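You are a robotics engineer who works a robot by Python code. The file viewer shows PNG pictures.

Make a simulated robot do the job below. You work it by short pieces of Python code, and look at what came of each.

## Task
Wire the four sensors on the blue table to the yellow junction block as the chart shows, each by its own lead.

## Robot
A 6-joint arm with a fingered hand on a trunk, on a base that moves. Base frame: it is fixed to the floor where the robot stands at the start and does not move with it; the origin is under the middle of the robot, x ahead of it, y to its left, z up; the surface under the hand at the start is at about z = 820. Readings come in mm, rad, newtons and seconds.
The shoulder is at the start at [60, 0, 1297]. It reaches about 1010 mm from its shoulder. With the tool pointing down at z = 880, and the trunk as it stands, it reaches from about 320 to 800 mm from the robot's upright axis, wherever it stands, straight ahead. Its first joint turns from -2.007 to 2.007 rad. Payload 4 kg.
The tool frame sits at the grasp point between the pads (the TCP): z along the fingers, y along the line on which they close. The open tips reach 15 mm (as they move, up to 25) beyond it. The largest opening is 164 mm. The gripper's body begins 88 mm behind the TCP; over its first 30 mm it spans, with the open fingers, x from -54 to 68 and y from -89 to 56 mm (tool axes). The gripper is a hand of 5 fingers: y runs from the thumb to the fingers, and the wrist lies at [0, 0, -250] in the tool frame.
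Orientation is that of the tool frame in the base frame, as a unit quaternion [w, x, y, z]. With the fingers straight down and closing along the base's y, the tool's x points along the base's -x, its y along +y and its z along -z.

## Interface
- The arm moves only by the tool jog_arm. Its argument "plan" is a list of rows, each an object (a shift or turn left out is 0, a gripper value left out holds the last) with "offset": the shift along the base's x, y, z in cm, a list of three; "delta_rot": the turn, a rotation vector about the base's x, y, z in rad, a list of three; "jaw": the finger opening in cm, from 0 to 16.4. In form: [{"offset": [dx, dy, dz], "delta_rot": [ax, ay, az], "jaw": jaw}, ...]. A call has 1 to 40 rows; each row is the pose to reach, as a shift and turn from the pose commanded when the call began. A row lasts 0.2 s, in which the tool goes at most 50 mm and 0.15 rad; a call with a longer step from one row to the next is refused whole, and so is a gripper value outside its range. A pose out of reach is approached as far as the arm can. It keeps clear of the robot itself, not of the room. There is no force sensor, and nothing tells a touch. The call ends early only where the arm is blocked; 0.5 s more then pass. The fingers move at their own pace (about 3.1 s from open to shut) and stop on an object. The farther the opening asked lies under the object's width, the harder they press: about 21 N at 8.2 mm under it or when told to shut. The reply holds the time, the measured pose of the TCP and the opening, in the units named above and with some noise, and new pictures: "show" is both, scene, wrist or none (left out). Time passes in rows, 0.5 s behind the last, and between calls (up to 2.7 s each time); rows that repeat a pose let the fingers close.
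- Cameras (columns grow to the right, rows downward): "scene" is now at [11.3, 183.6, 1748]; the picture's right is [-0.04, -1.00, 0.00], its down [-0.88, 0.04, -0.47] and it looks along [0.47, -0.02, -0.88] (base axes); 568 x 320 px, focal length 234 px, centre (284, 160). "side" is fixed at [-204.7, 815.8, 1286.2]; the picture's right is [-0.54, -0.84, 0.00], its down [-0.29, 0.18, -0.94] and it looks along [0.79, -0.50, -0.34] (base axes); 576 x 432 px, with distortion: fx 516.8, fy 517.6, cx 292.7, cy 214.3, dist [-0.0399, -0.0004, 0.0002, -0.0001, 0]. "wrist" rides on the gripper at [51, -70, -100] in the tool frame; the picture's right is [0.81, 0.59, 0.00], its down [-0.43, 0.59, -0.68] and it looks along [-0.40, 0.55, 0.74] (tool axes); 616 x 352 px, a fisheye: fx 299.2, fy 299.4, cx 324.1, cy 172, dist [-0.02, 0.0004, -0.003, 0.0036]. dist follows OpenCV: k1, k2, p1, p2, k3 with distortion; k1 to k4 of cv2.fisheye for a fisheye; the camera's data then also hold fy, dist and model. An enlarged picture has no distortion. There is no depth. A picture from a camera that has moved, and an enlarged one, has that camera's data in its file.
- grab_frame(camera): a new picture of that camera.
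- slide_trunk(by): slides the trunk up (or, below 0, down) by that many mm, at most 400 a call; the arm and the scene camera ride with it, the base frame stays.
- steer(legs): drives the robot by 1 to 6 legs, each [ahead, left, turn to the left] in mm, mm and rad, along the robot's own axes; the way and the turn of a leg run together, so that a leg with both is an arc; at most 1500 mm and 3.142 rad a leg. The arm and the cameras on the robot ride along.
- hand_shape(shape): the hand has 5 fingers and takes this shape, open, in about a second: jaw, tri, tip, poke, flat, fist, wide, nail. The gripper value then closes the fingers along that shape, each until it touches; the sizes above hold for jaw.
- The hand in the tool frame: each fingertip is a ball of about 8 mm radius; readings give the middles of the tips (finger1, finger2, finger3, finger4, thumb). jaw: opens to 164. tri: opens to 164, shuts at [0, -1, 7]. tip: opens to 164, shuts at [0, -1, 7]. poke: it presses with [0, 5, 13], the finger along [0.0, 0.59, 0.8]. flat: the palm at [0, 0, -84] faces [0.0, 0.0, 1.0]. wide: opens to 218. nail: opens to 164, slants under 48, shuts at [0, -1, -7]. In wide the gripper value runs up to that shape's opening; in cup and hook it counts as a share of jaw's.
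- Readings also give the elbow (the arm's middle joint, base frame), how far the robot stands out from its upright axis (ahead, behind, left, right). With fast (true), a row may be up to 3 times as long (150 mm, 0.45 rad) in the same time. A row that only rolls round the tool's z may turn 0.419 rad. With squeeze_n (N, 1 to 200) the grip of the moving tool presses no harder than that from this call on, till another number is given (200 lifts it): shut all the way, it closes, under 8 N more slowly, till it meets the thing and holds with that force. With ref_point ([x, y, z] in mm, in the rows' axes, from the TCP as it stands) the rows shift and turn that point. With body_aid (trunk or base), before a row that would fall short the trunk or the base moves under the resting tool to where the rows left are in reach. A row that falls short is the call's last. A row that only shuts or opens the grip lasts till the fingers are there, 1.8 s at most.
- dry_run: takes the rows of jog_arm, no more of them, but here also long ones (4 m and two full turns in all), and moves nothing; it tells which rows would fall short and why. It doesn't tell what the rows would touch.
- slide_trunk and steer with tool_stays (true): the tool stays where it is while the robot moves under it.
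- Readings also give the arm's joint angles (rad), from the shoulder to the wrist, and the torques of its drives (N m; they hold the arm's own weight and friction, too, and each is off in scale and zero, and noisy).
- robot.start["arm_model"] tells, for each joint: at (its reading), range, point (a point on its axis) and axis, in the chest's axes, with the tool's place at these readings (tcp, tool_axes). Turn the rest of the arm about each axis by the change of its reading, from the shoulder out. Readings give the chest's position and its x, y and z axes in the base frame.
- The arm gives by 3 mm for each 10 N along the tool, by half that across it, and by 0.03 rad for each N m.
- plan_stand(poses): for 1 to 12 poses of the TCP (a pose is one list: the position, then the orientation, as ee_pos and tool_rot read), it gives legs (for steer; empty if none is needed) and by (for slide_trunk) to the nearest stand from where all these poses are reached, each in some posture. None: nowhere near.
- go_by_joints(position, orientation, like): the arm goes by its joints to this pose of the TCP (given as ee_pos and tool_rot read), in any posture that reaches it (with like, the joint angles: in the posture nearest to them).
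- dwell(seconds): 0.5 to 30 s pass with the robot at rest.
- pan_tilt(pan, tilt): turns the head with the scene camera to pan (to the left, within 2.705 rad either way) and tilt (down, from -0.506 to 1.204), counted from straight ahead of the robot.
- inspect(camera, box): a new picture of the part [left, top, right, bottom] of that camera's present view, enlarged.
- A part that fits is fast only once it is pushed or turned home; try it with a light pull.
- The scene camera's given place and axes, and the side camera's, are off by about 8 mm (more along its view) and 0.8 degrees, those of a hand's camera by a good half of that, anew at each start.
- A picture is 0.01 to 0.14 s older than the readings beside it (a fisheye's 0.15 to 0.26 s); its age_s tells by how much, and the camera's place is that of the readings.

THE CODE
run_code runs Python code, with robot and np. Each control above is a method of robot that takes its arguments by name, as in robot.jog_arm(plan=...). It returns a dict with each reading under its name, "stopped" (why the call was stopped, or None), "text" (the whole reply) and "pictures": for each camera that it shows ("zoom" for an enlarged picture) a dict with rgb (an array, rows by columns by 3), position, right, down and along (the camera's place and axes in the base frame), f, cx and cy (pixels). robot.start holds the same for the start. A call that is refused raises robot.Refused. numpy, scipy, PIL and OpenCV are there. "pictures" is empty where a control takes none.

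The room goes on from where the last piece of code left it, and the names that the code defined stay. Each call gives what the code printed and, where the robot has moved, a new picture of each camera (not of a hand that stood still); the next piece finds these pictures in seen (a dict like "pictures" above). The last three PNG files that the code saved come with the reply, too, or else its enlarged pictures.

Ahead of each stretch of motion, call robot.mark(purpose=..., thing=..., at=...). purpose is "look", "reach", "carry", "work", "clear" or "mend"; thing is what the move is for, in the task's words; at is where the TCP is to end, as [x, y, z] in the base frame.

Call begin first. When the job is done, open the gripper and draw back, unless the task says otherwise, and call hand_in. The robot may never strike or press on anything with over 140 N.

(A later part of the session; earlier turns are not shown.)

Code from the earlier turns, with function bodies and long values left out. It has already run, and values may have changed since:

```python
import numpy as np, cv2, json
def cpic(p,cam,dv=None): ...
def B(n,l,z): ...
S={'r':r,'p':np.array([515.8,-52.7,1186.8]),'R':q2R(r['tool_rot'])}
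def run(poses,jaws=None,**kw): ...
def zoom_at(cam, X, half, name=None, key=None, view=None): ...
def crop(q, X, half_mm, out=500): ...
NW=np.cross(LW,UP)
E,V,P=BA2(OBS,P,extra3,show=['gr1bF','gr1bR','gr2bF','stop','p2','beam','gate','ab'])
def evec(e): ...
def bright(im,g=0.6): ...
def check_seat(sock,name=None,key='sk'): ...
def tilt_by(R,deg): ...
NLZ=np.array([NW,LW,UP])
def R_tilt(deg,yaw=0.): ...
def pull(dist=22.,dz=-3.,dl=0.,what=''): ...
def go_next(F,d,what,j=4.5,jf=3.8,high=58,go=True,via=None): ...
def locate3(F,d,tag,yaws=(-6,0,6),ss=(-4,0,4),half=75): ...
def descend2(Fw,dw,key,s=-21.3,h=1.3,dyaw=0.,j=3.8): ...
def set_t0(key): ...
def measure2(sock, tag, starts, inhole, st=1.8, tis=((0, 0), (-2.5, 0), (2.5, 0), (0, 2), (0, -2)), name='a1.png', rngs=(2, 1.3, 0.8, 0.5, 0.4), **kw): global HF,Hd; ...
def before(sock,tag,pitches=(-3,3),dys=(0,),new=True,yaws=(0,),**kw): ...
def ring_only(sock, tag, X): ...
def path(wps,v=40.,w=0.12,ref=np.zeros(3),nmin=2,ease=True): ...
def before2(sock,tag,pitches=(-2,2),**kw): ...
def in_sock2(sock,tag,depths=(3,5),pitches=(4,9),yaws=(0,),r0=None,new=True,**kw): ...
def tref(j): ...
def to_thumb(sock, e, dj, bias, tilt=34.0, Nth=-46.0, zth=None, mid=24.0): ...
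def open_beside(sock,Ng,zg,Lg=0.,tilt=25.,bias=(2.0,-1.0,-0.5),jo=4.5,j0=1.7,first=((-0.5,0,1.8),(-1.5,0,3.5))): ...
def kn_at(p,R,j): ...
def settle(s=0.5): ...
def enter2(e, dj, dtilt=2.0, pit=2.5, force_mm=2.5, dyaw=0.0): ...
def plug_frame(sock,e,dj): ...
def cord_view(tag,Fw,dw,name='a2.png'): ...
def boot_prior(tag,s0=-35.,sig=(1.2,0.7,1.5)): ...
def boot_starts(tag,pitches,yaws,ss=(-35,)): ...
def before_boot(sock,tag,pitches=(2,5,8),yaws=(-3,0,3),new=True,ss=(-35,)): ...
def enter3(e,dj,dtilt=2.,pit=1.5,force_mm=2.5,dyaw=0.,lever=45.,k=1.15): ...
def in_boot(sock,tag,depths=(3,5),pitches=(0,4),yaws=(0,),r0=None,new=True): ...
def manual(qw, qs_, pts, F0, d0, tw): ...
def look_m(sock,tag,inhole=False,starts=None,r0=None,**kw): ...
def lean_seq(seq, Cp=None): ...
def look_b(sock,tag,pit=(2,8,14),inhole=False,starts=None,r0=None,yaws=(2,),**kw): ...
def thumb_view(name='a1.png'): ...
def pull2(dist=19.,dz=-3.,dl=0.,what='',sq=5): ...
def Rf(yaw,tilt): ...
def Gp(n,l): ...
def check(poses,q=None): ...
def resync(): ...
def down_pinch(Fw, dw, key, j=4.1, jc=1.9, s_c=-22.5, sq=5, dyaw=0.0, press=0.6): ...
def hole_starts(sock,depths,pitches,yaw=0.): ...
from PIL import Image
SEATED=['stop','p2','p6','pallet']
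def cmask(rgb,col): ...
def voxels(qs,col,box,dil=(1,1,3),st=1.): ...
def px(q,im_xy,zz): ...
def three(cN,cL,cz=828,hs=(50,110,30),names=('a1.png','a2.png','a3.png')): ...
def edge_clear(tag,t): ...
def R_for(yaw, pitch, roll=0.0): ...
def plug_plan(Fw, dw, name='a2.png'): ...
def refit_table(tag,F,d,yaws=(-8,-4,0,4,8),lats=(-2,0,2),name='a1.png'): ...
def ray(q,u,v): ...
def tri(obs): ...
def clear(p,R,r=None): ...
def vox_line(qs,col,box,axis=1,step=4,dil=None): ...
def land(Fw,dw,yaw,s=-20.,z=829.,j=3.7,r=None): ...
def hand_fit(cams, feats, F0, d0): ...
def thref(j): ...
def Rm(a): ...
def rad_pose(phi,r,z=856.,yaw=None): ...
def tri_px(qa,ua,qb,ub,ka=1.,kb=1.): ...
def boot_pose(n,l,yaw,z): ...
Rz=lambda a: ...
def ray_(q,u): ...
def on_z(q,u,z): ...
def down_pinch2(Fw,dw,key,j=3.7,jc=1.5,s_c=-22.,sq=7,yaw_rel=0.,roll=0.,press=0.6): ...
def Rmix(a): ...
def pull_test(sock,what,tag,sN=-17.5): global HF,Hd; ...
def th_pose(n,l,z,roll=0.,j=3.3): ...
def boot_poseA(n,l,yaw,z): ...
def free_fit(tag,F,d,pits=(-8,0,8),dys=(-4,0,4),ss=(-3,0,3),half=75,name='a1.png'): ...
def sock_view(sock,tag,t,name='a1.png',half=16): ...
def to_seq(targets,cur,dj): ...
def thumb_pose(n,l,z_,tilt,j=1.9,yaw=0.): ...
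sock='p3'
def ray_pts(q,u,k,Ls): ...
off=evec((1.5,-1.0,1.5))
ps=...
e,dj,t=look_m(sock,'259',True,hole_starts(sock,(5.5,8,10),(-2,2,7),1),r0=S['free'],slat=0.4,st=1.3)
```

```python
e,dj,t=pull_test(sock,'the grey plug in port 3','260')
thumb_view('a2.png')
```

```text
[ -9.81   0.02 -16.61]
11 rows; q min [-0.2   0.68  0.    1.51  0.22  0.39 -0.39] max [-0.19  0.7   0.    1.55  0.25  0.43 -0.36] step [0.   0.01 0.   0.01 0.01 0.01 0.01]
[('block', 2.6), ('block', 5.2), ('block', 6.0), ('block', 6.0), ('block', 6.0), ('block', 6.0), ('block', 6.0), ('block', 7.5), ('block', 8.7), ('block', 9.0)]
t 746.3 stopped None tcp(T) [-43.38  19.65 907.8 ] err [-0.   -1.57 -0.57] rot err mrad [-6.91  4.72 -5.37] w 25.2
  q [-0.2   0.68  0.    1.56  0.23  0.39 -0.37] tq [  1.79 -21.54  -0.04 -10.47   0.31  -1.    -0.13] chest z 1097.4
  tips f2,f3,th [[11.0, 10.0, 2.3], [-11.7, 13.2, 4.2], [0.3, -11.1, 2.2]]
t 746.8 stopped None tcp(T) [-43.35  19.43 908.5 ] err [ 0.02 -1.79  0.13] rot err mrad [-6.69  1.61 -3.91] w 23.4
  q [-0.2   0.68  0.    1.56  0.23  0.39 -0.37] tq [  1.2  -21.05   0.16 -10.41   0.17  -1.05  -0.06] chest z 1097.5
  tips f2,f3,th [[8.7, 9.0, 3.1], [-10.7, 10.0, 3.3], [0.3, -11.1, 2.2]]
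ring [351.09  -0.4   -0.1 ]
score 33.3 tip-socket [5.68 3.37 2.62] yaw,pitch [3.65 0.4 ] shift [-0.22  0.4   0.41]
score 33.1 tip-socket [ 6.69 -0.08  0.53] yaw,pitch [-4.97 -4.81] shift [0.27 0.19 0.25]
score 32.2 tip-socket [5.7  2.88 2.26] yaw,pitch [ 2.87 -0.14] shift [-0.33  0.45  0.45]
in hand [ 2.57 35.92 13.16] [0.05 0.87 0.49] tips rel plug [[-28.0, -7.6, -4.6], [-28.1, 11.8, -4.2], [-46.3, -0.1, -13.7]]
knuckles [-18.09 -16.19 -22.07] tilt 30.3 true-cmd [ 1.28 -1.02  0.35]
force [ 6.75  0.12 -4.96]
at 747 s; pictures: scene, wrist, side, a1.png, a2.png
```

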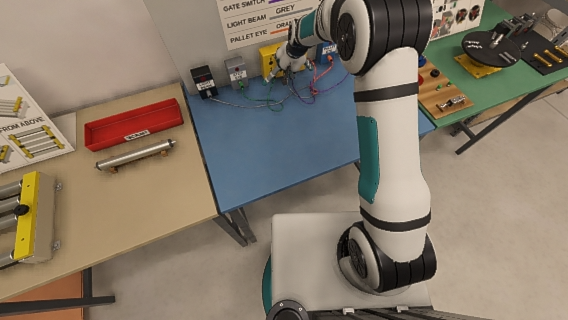

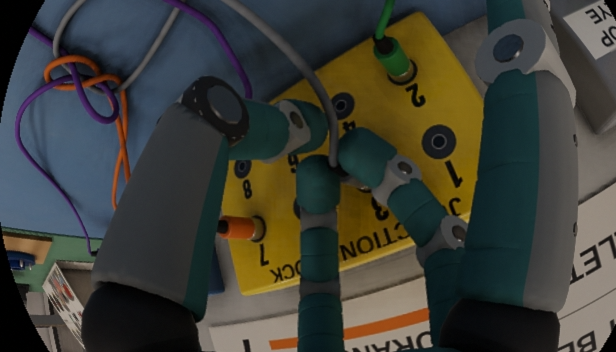

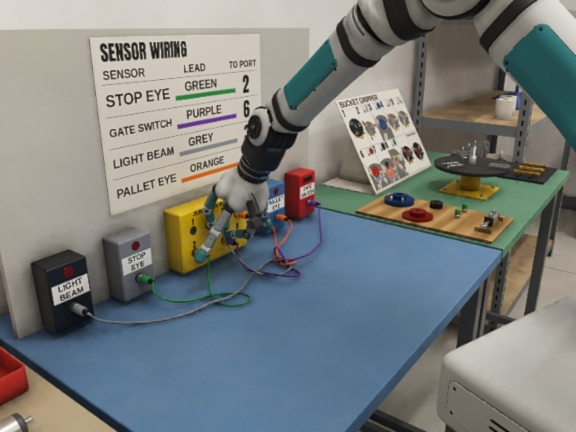

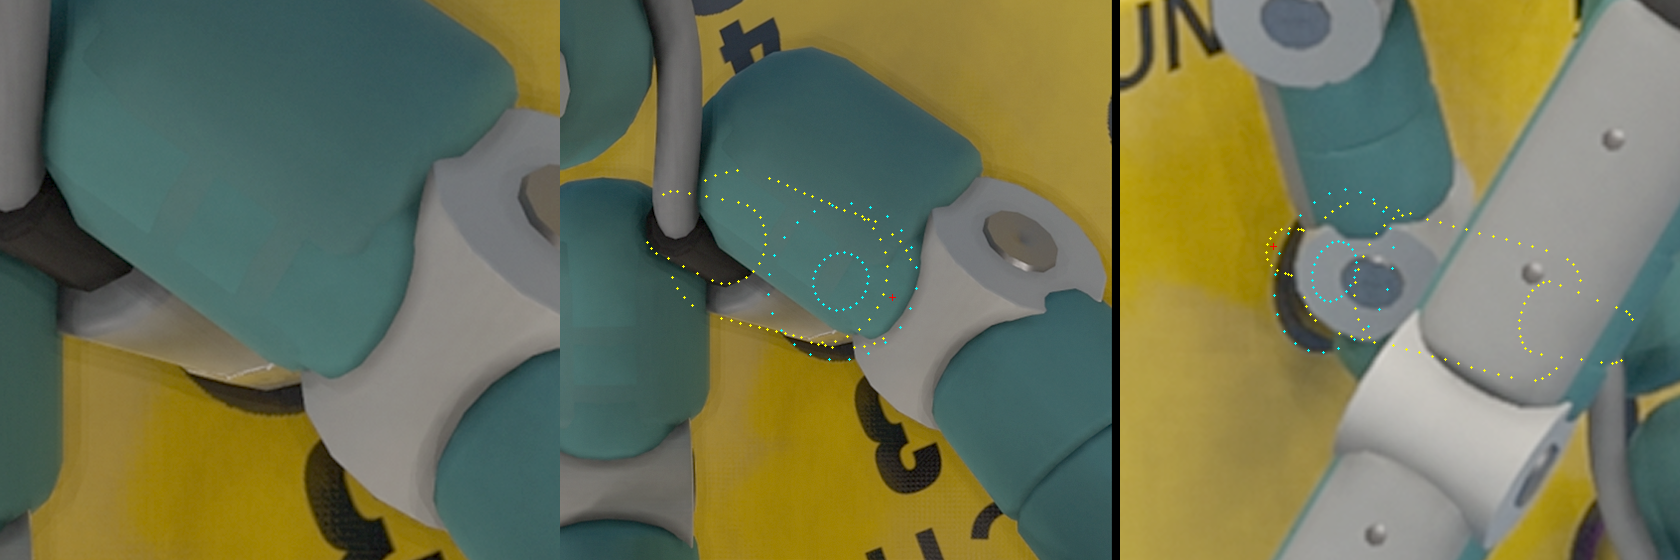

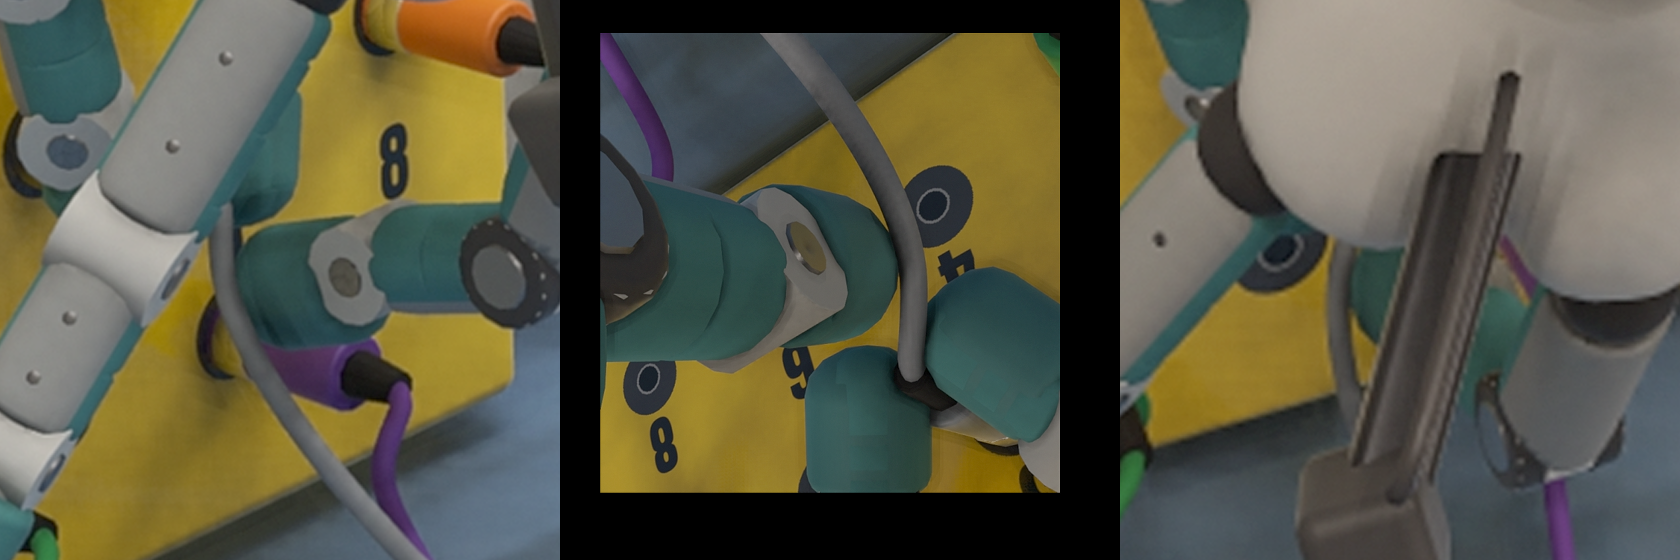

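```python
p0,R0=S['p'].copy(),S['R'].copy()
ps=[(p0,R0),(p0+evec((-3,-0.2,2)),R0),(p0+evec((-9,-0.4,9)),R0),(p0+evec((-18,-0.5,22)),tilt_by(R0,-2)),(p0+evec((-32,0,39)),tilt_by(R0,-5)),(p0+evec((-52,0,56)),tilt_by(R0,-9)),(p0+evec((-72,0,68)),tilt_by(R0,-13)),(p0+evec((-84,0,74)),tilt_by(R0,-15)),(p0+evec((-86,0,75)),tilt_by(R0,-15.3))]
check(ps); print([clear(*q_,S['r188']) for q_ in ps[:5]])
robot.mark(purpose='clear',thing='grey plug in port 3',at=ps[-1][0].round(0).tolist())
r=run(ps,[3.7]+[None]*8); settle(0.5)
SEATED.append('p3')
im_=check_seat('p3','a2.png')
pic_w=cpic(zoom_at('wrist',P['p3']-15*NW,70,None),'wrist'); Image.fromarray(bright(pic_w['rgb'],0.8)).resize((924,924),Image.BICUBIC).save('a1.png')
```

```text
9 rows; q min [-0.2   0.49  0.    1.56  0.07  0.39 -0.39] max [-0.19  0.69  0.    1.6   0.25  0.8  -0.24] step [0.   0.04 0.   0.02 0.05 0.11 0.05]
[('block', 9.0), ('block', 12.0), ('block', 18.0), ('block', 26.2), ('block', 41.5)]
t 749.4 stopped None tcp(T) [-128.87   21.05  984.  ] err [ 0.5  -0.17  0.63] rot err mrad [-6.41  5.66 -4.58] w 37.3
  q [-0.19  0.49  0.    1.6   0.07  0.81 -0.23] tq [  1.17 -17.52   0.09 -10.15   0.01  -0.26  -0.01] chest z 1097.4
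  tips f2,f3,th [[16.9, 22.1, 7.0], [-14.6, 22.3, 7.0], [-0.5, -26.9, 7.0]]
t 749.9 stopped None tcp(T) [-128.83   21.14  984.1 ] err [ 0.54 -0.08  0.73] rot err mrad [-4.77  4.55 -4.44] w 37.3
  q [-0.19  0.49  0.    1.6   0.07  0.81 -0.23] tq [  1.57 -18.12   0.96 -10.25   0.11  -0.4   -0.04] chest z 1097.4
  tips f2,f3,th [[16.9, 22.1, 7.0], [-14.6, 22.3, 7.0], [-0.5, -26.9, 7.0]]
p3 score 75 depth 10.19 yaw,pitch [ 1.42 -0.16]
at 750 s; pictures: scene, wrist, side, a2.png, a1.png
```

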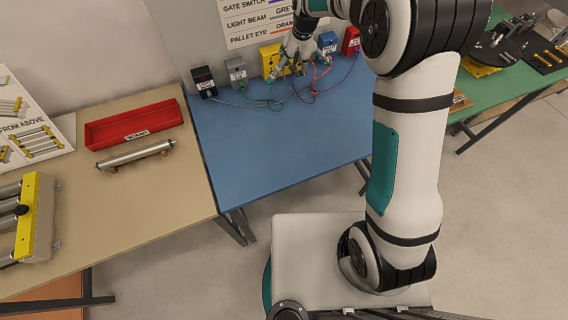

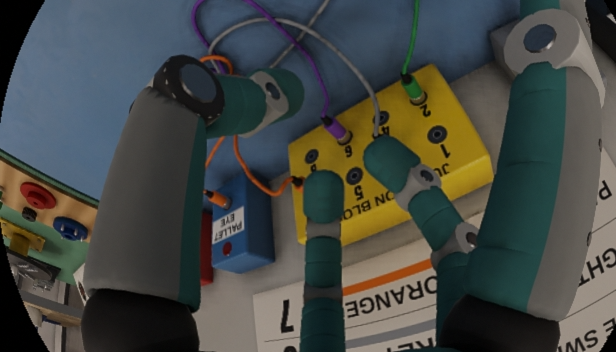

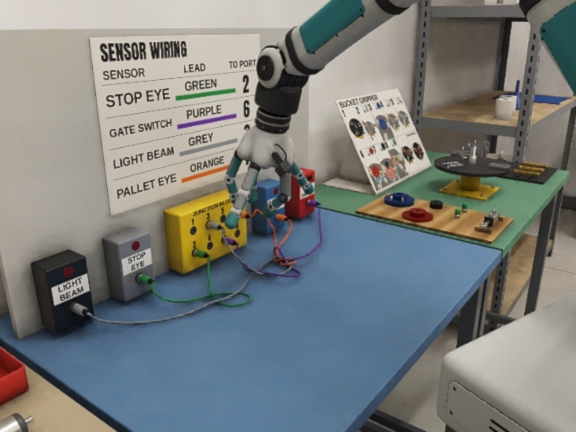

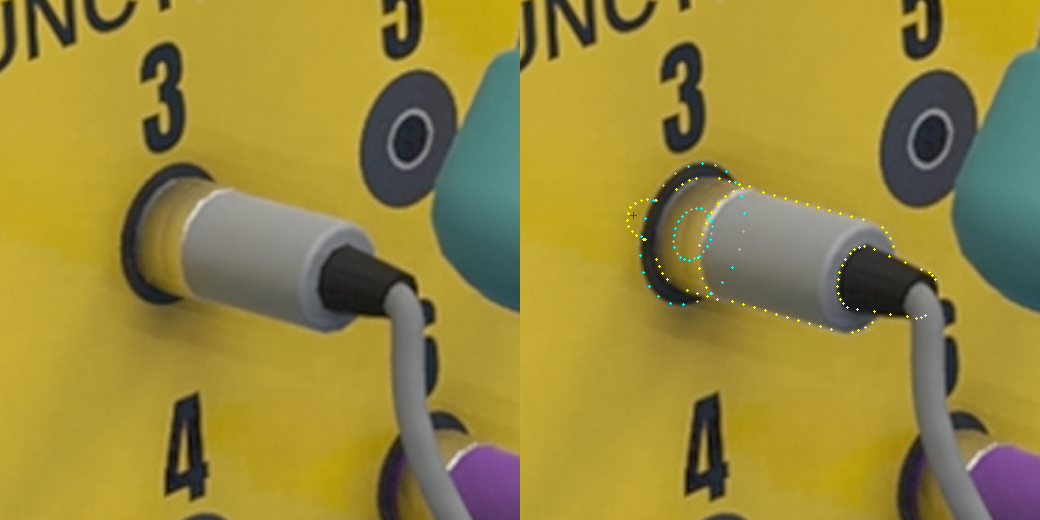

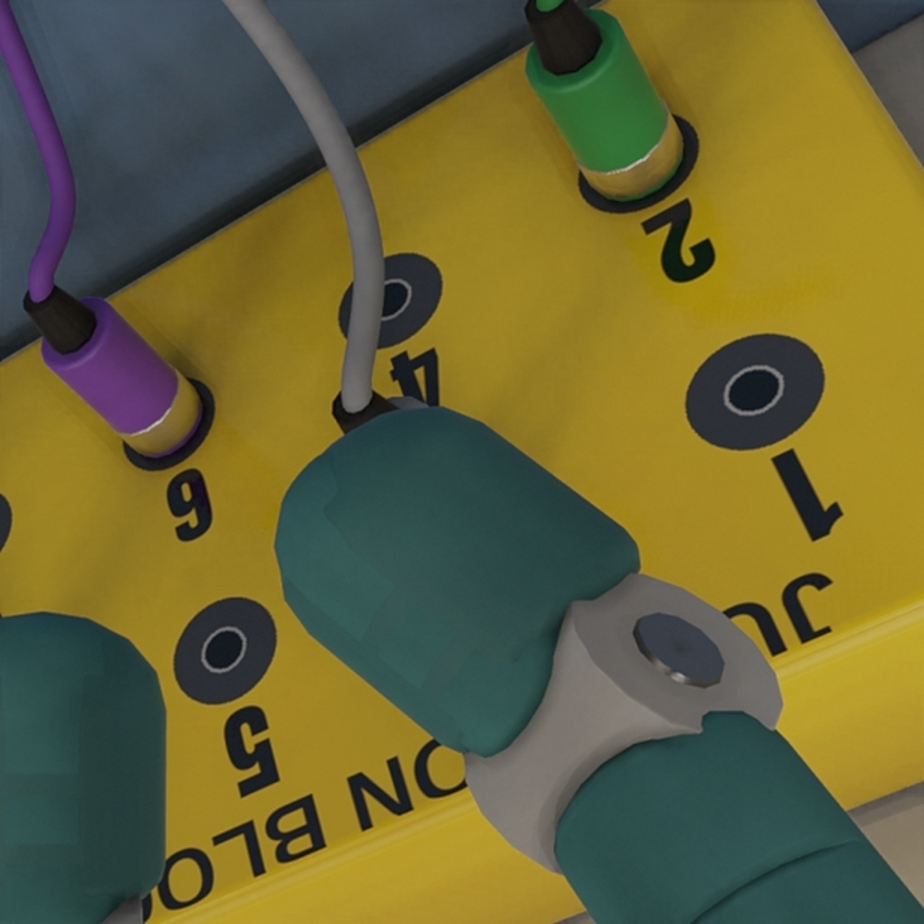

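```python
ps=path([(B(-250,25,1075),Rf(0,12))],v=30); check(ps)
robot.mark(purpose='clear',thing='wired sensors and junction block',at=ps[-1][0].round(0).tolist())
r=run(ps,[None,10.]+[None]*(len(ps)-2)); settle(1.0)
ims=[check_seat(k)[:,:520] for k in ('beam','stop','pallet','gate','p2','p3','p6','p7')]
Image.fromarray(np.vstack([np.hstack(ims[:4]),np.hstack(ims[4:])])).resize((1664,832),Image.LANCZOS).save('a1.png')
pic_s=cpic(zoom_at('side',B(-60,40,900),175,None),'side'); Image.fromarray(bright(pic_s['rgb'],0.85)).resize((1280,960),Image.BICUBIC).save('a2.png')
```

```text
8 rows; q min [-0.19  0.11  0.    1.63  0.05  0.81 -0.23] max [-0.16  0.45  0.    1.87  0.07  0.96 -0.23] step [0.01 0.07 0.   0.05 0.   0.03 0.  ]
t 751.8 stopped None tcp(T) [-248.53   23.47 1076.  ] err [ 1.47 -1.53  1.  ] rot err mrad [-0.75  1.96 -6.22] w 99.5
  q [-0.16  0.11  0.    1.87  0.05  0.96 -0.22] tq [  1.7  -11.46   0.06 -10.4    0.15  -0.24  -0.09] chest z 1098.5
  tips f2,f3,th [[33.5, 47.1, 7.0], [-33.5, 47.2, 6.5], [0.1, -57.9, 8.3]]
t 752.8 stopped None tcp(T) [-248.28   23.59 1075.8 ] err [ 1.72 -1.41  0.8 ] rot err mrad [-2.39  3.09 -6.34] w 99.5
  q [-0.16  0.11  0.    1.86  0.05  0.96 -0.22] tq [  1.61 -11.55   0.1  -10.7    0.07  -0.34  -0.06] chest z 1098.5
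  tips f2,f3,th [[33.5, 47.1, 7.0], [-33.5, 47.2, 6.5], [0.1, -57.9, 8.3]]
beam score 70 depth 9.53 yaw,pitch [ 0.32 -0.57]
stop score 63 depth 9.76 yaw,pitch [ 1.25 -2.12]
pallet score 70 depth 9.59 yaw,pitch [-4.13  0.67]
gate score 66 depth 8.88 yaw,pitch [-1.04 -2.97]
p2 score 60 depth 8.69 yaw,pitch [-0.57 -3.69]
p3 score 72 depth 10.12 yaw,pitch [ 1.26 -0.2 ]
p6 score 67 depth 10.12 yaw,pitch [0.96 2.29]
p7 score 71 depth 10.33 yaw,pitch [1.36 1.07]
at 753 s; pictures: scene, wrist, side, a1.png, a2.png
```

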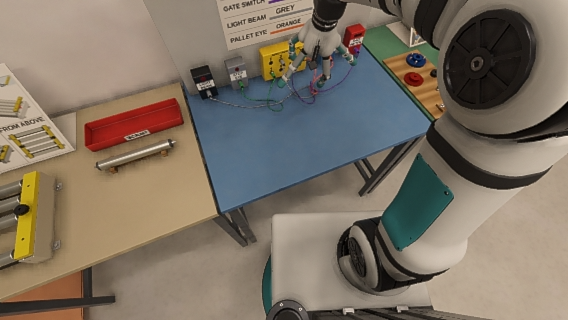

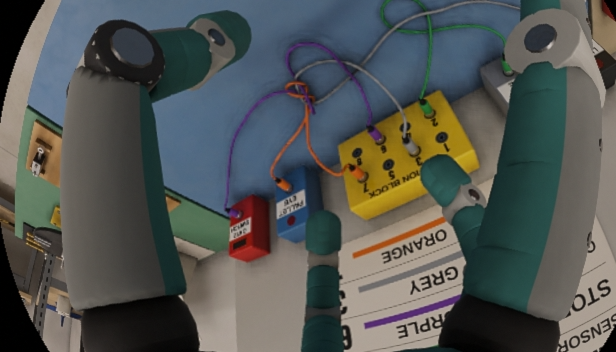

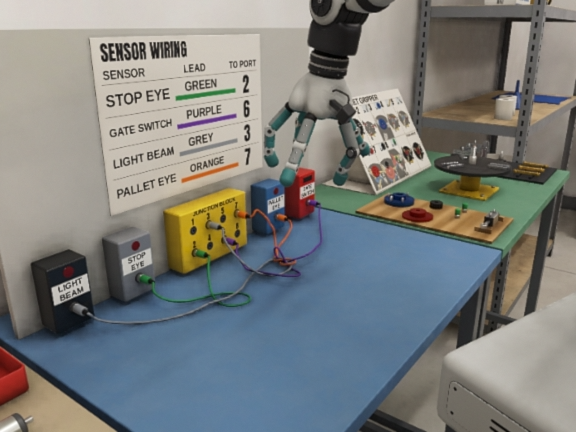

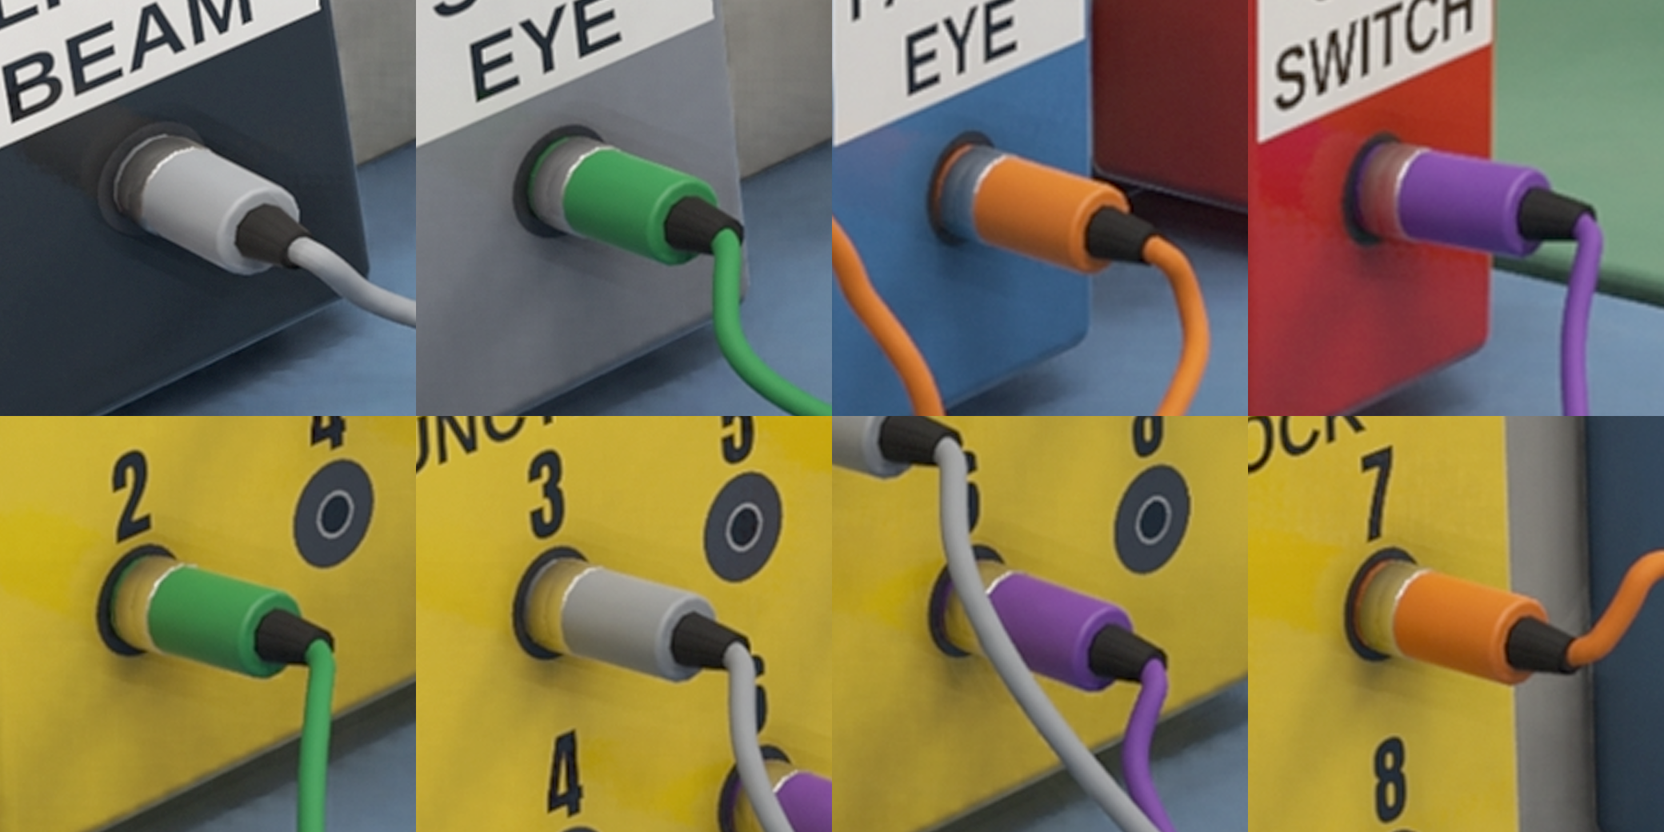

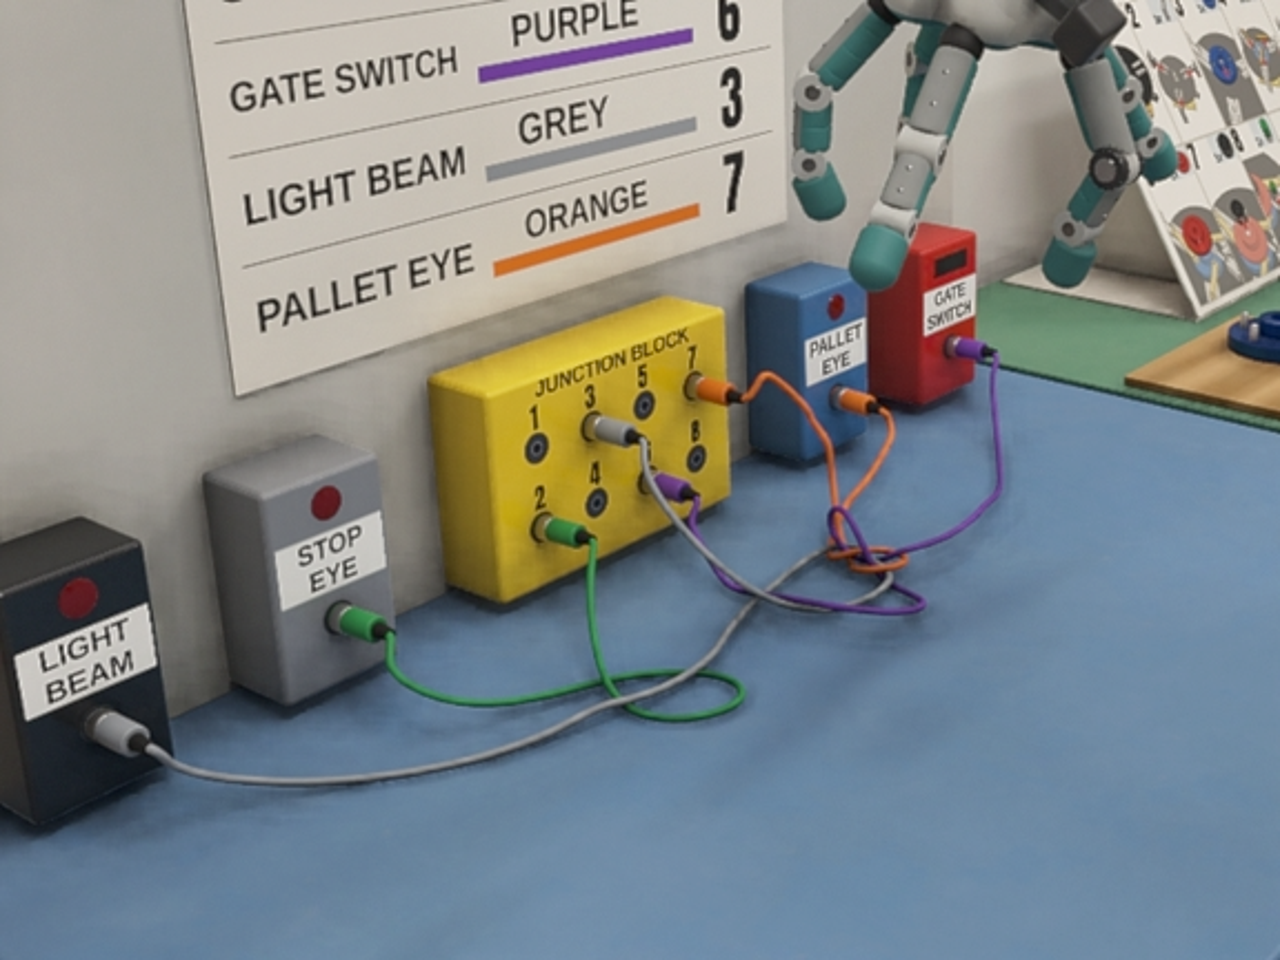

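```python
ims=[]
for k in ('p2','p6','gate','pallet'):
    row=[]
    for cam,h_ in (('wrist',28),('side',48)):
        q_=cpic(zoom_at(cam,P[k]-8*NW,h_,None),cam); row.append(bright(crop(q_,P[k]-8*NW,20,420)['rgb'],0.7))
    ims.append(np.vstack(row))
Image.fromarray(np.hstack(ims)).save('a1.png')
```

```text
at 753 s; pictures: a1.png
```

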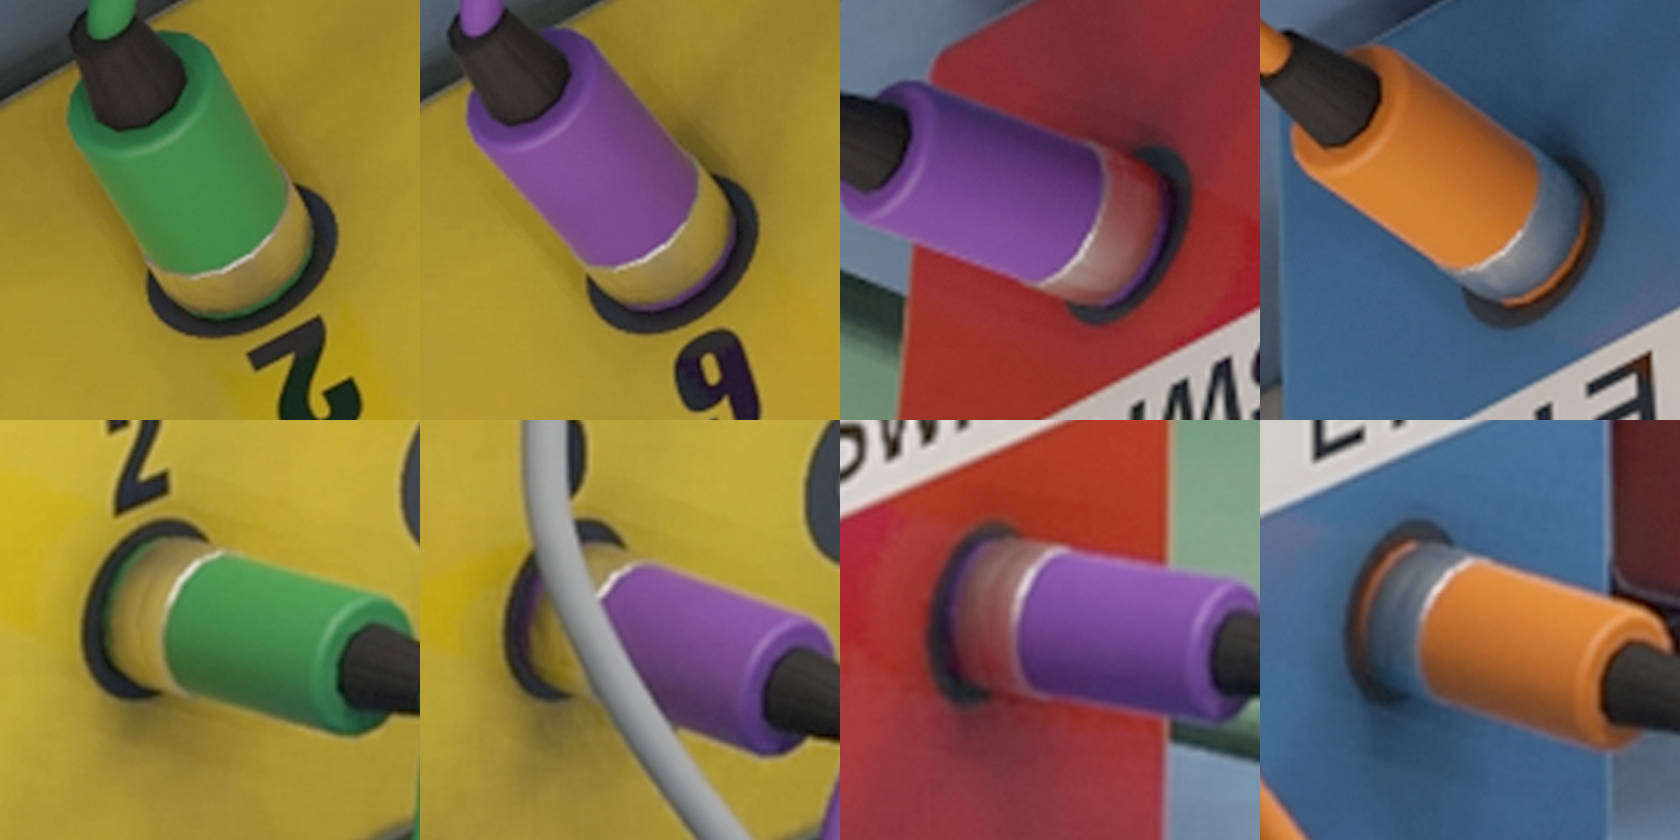

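Request:
hand_in()

```text
Handed in.
```

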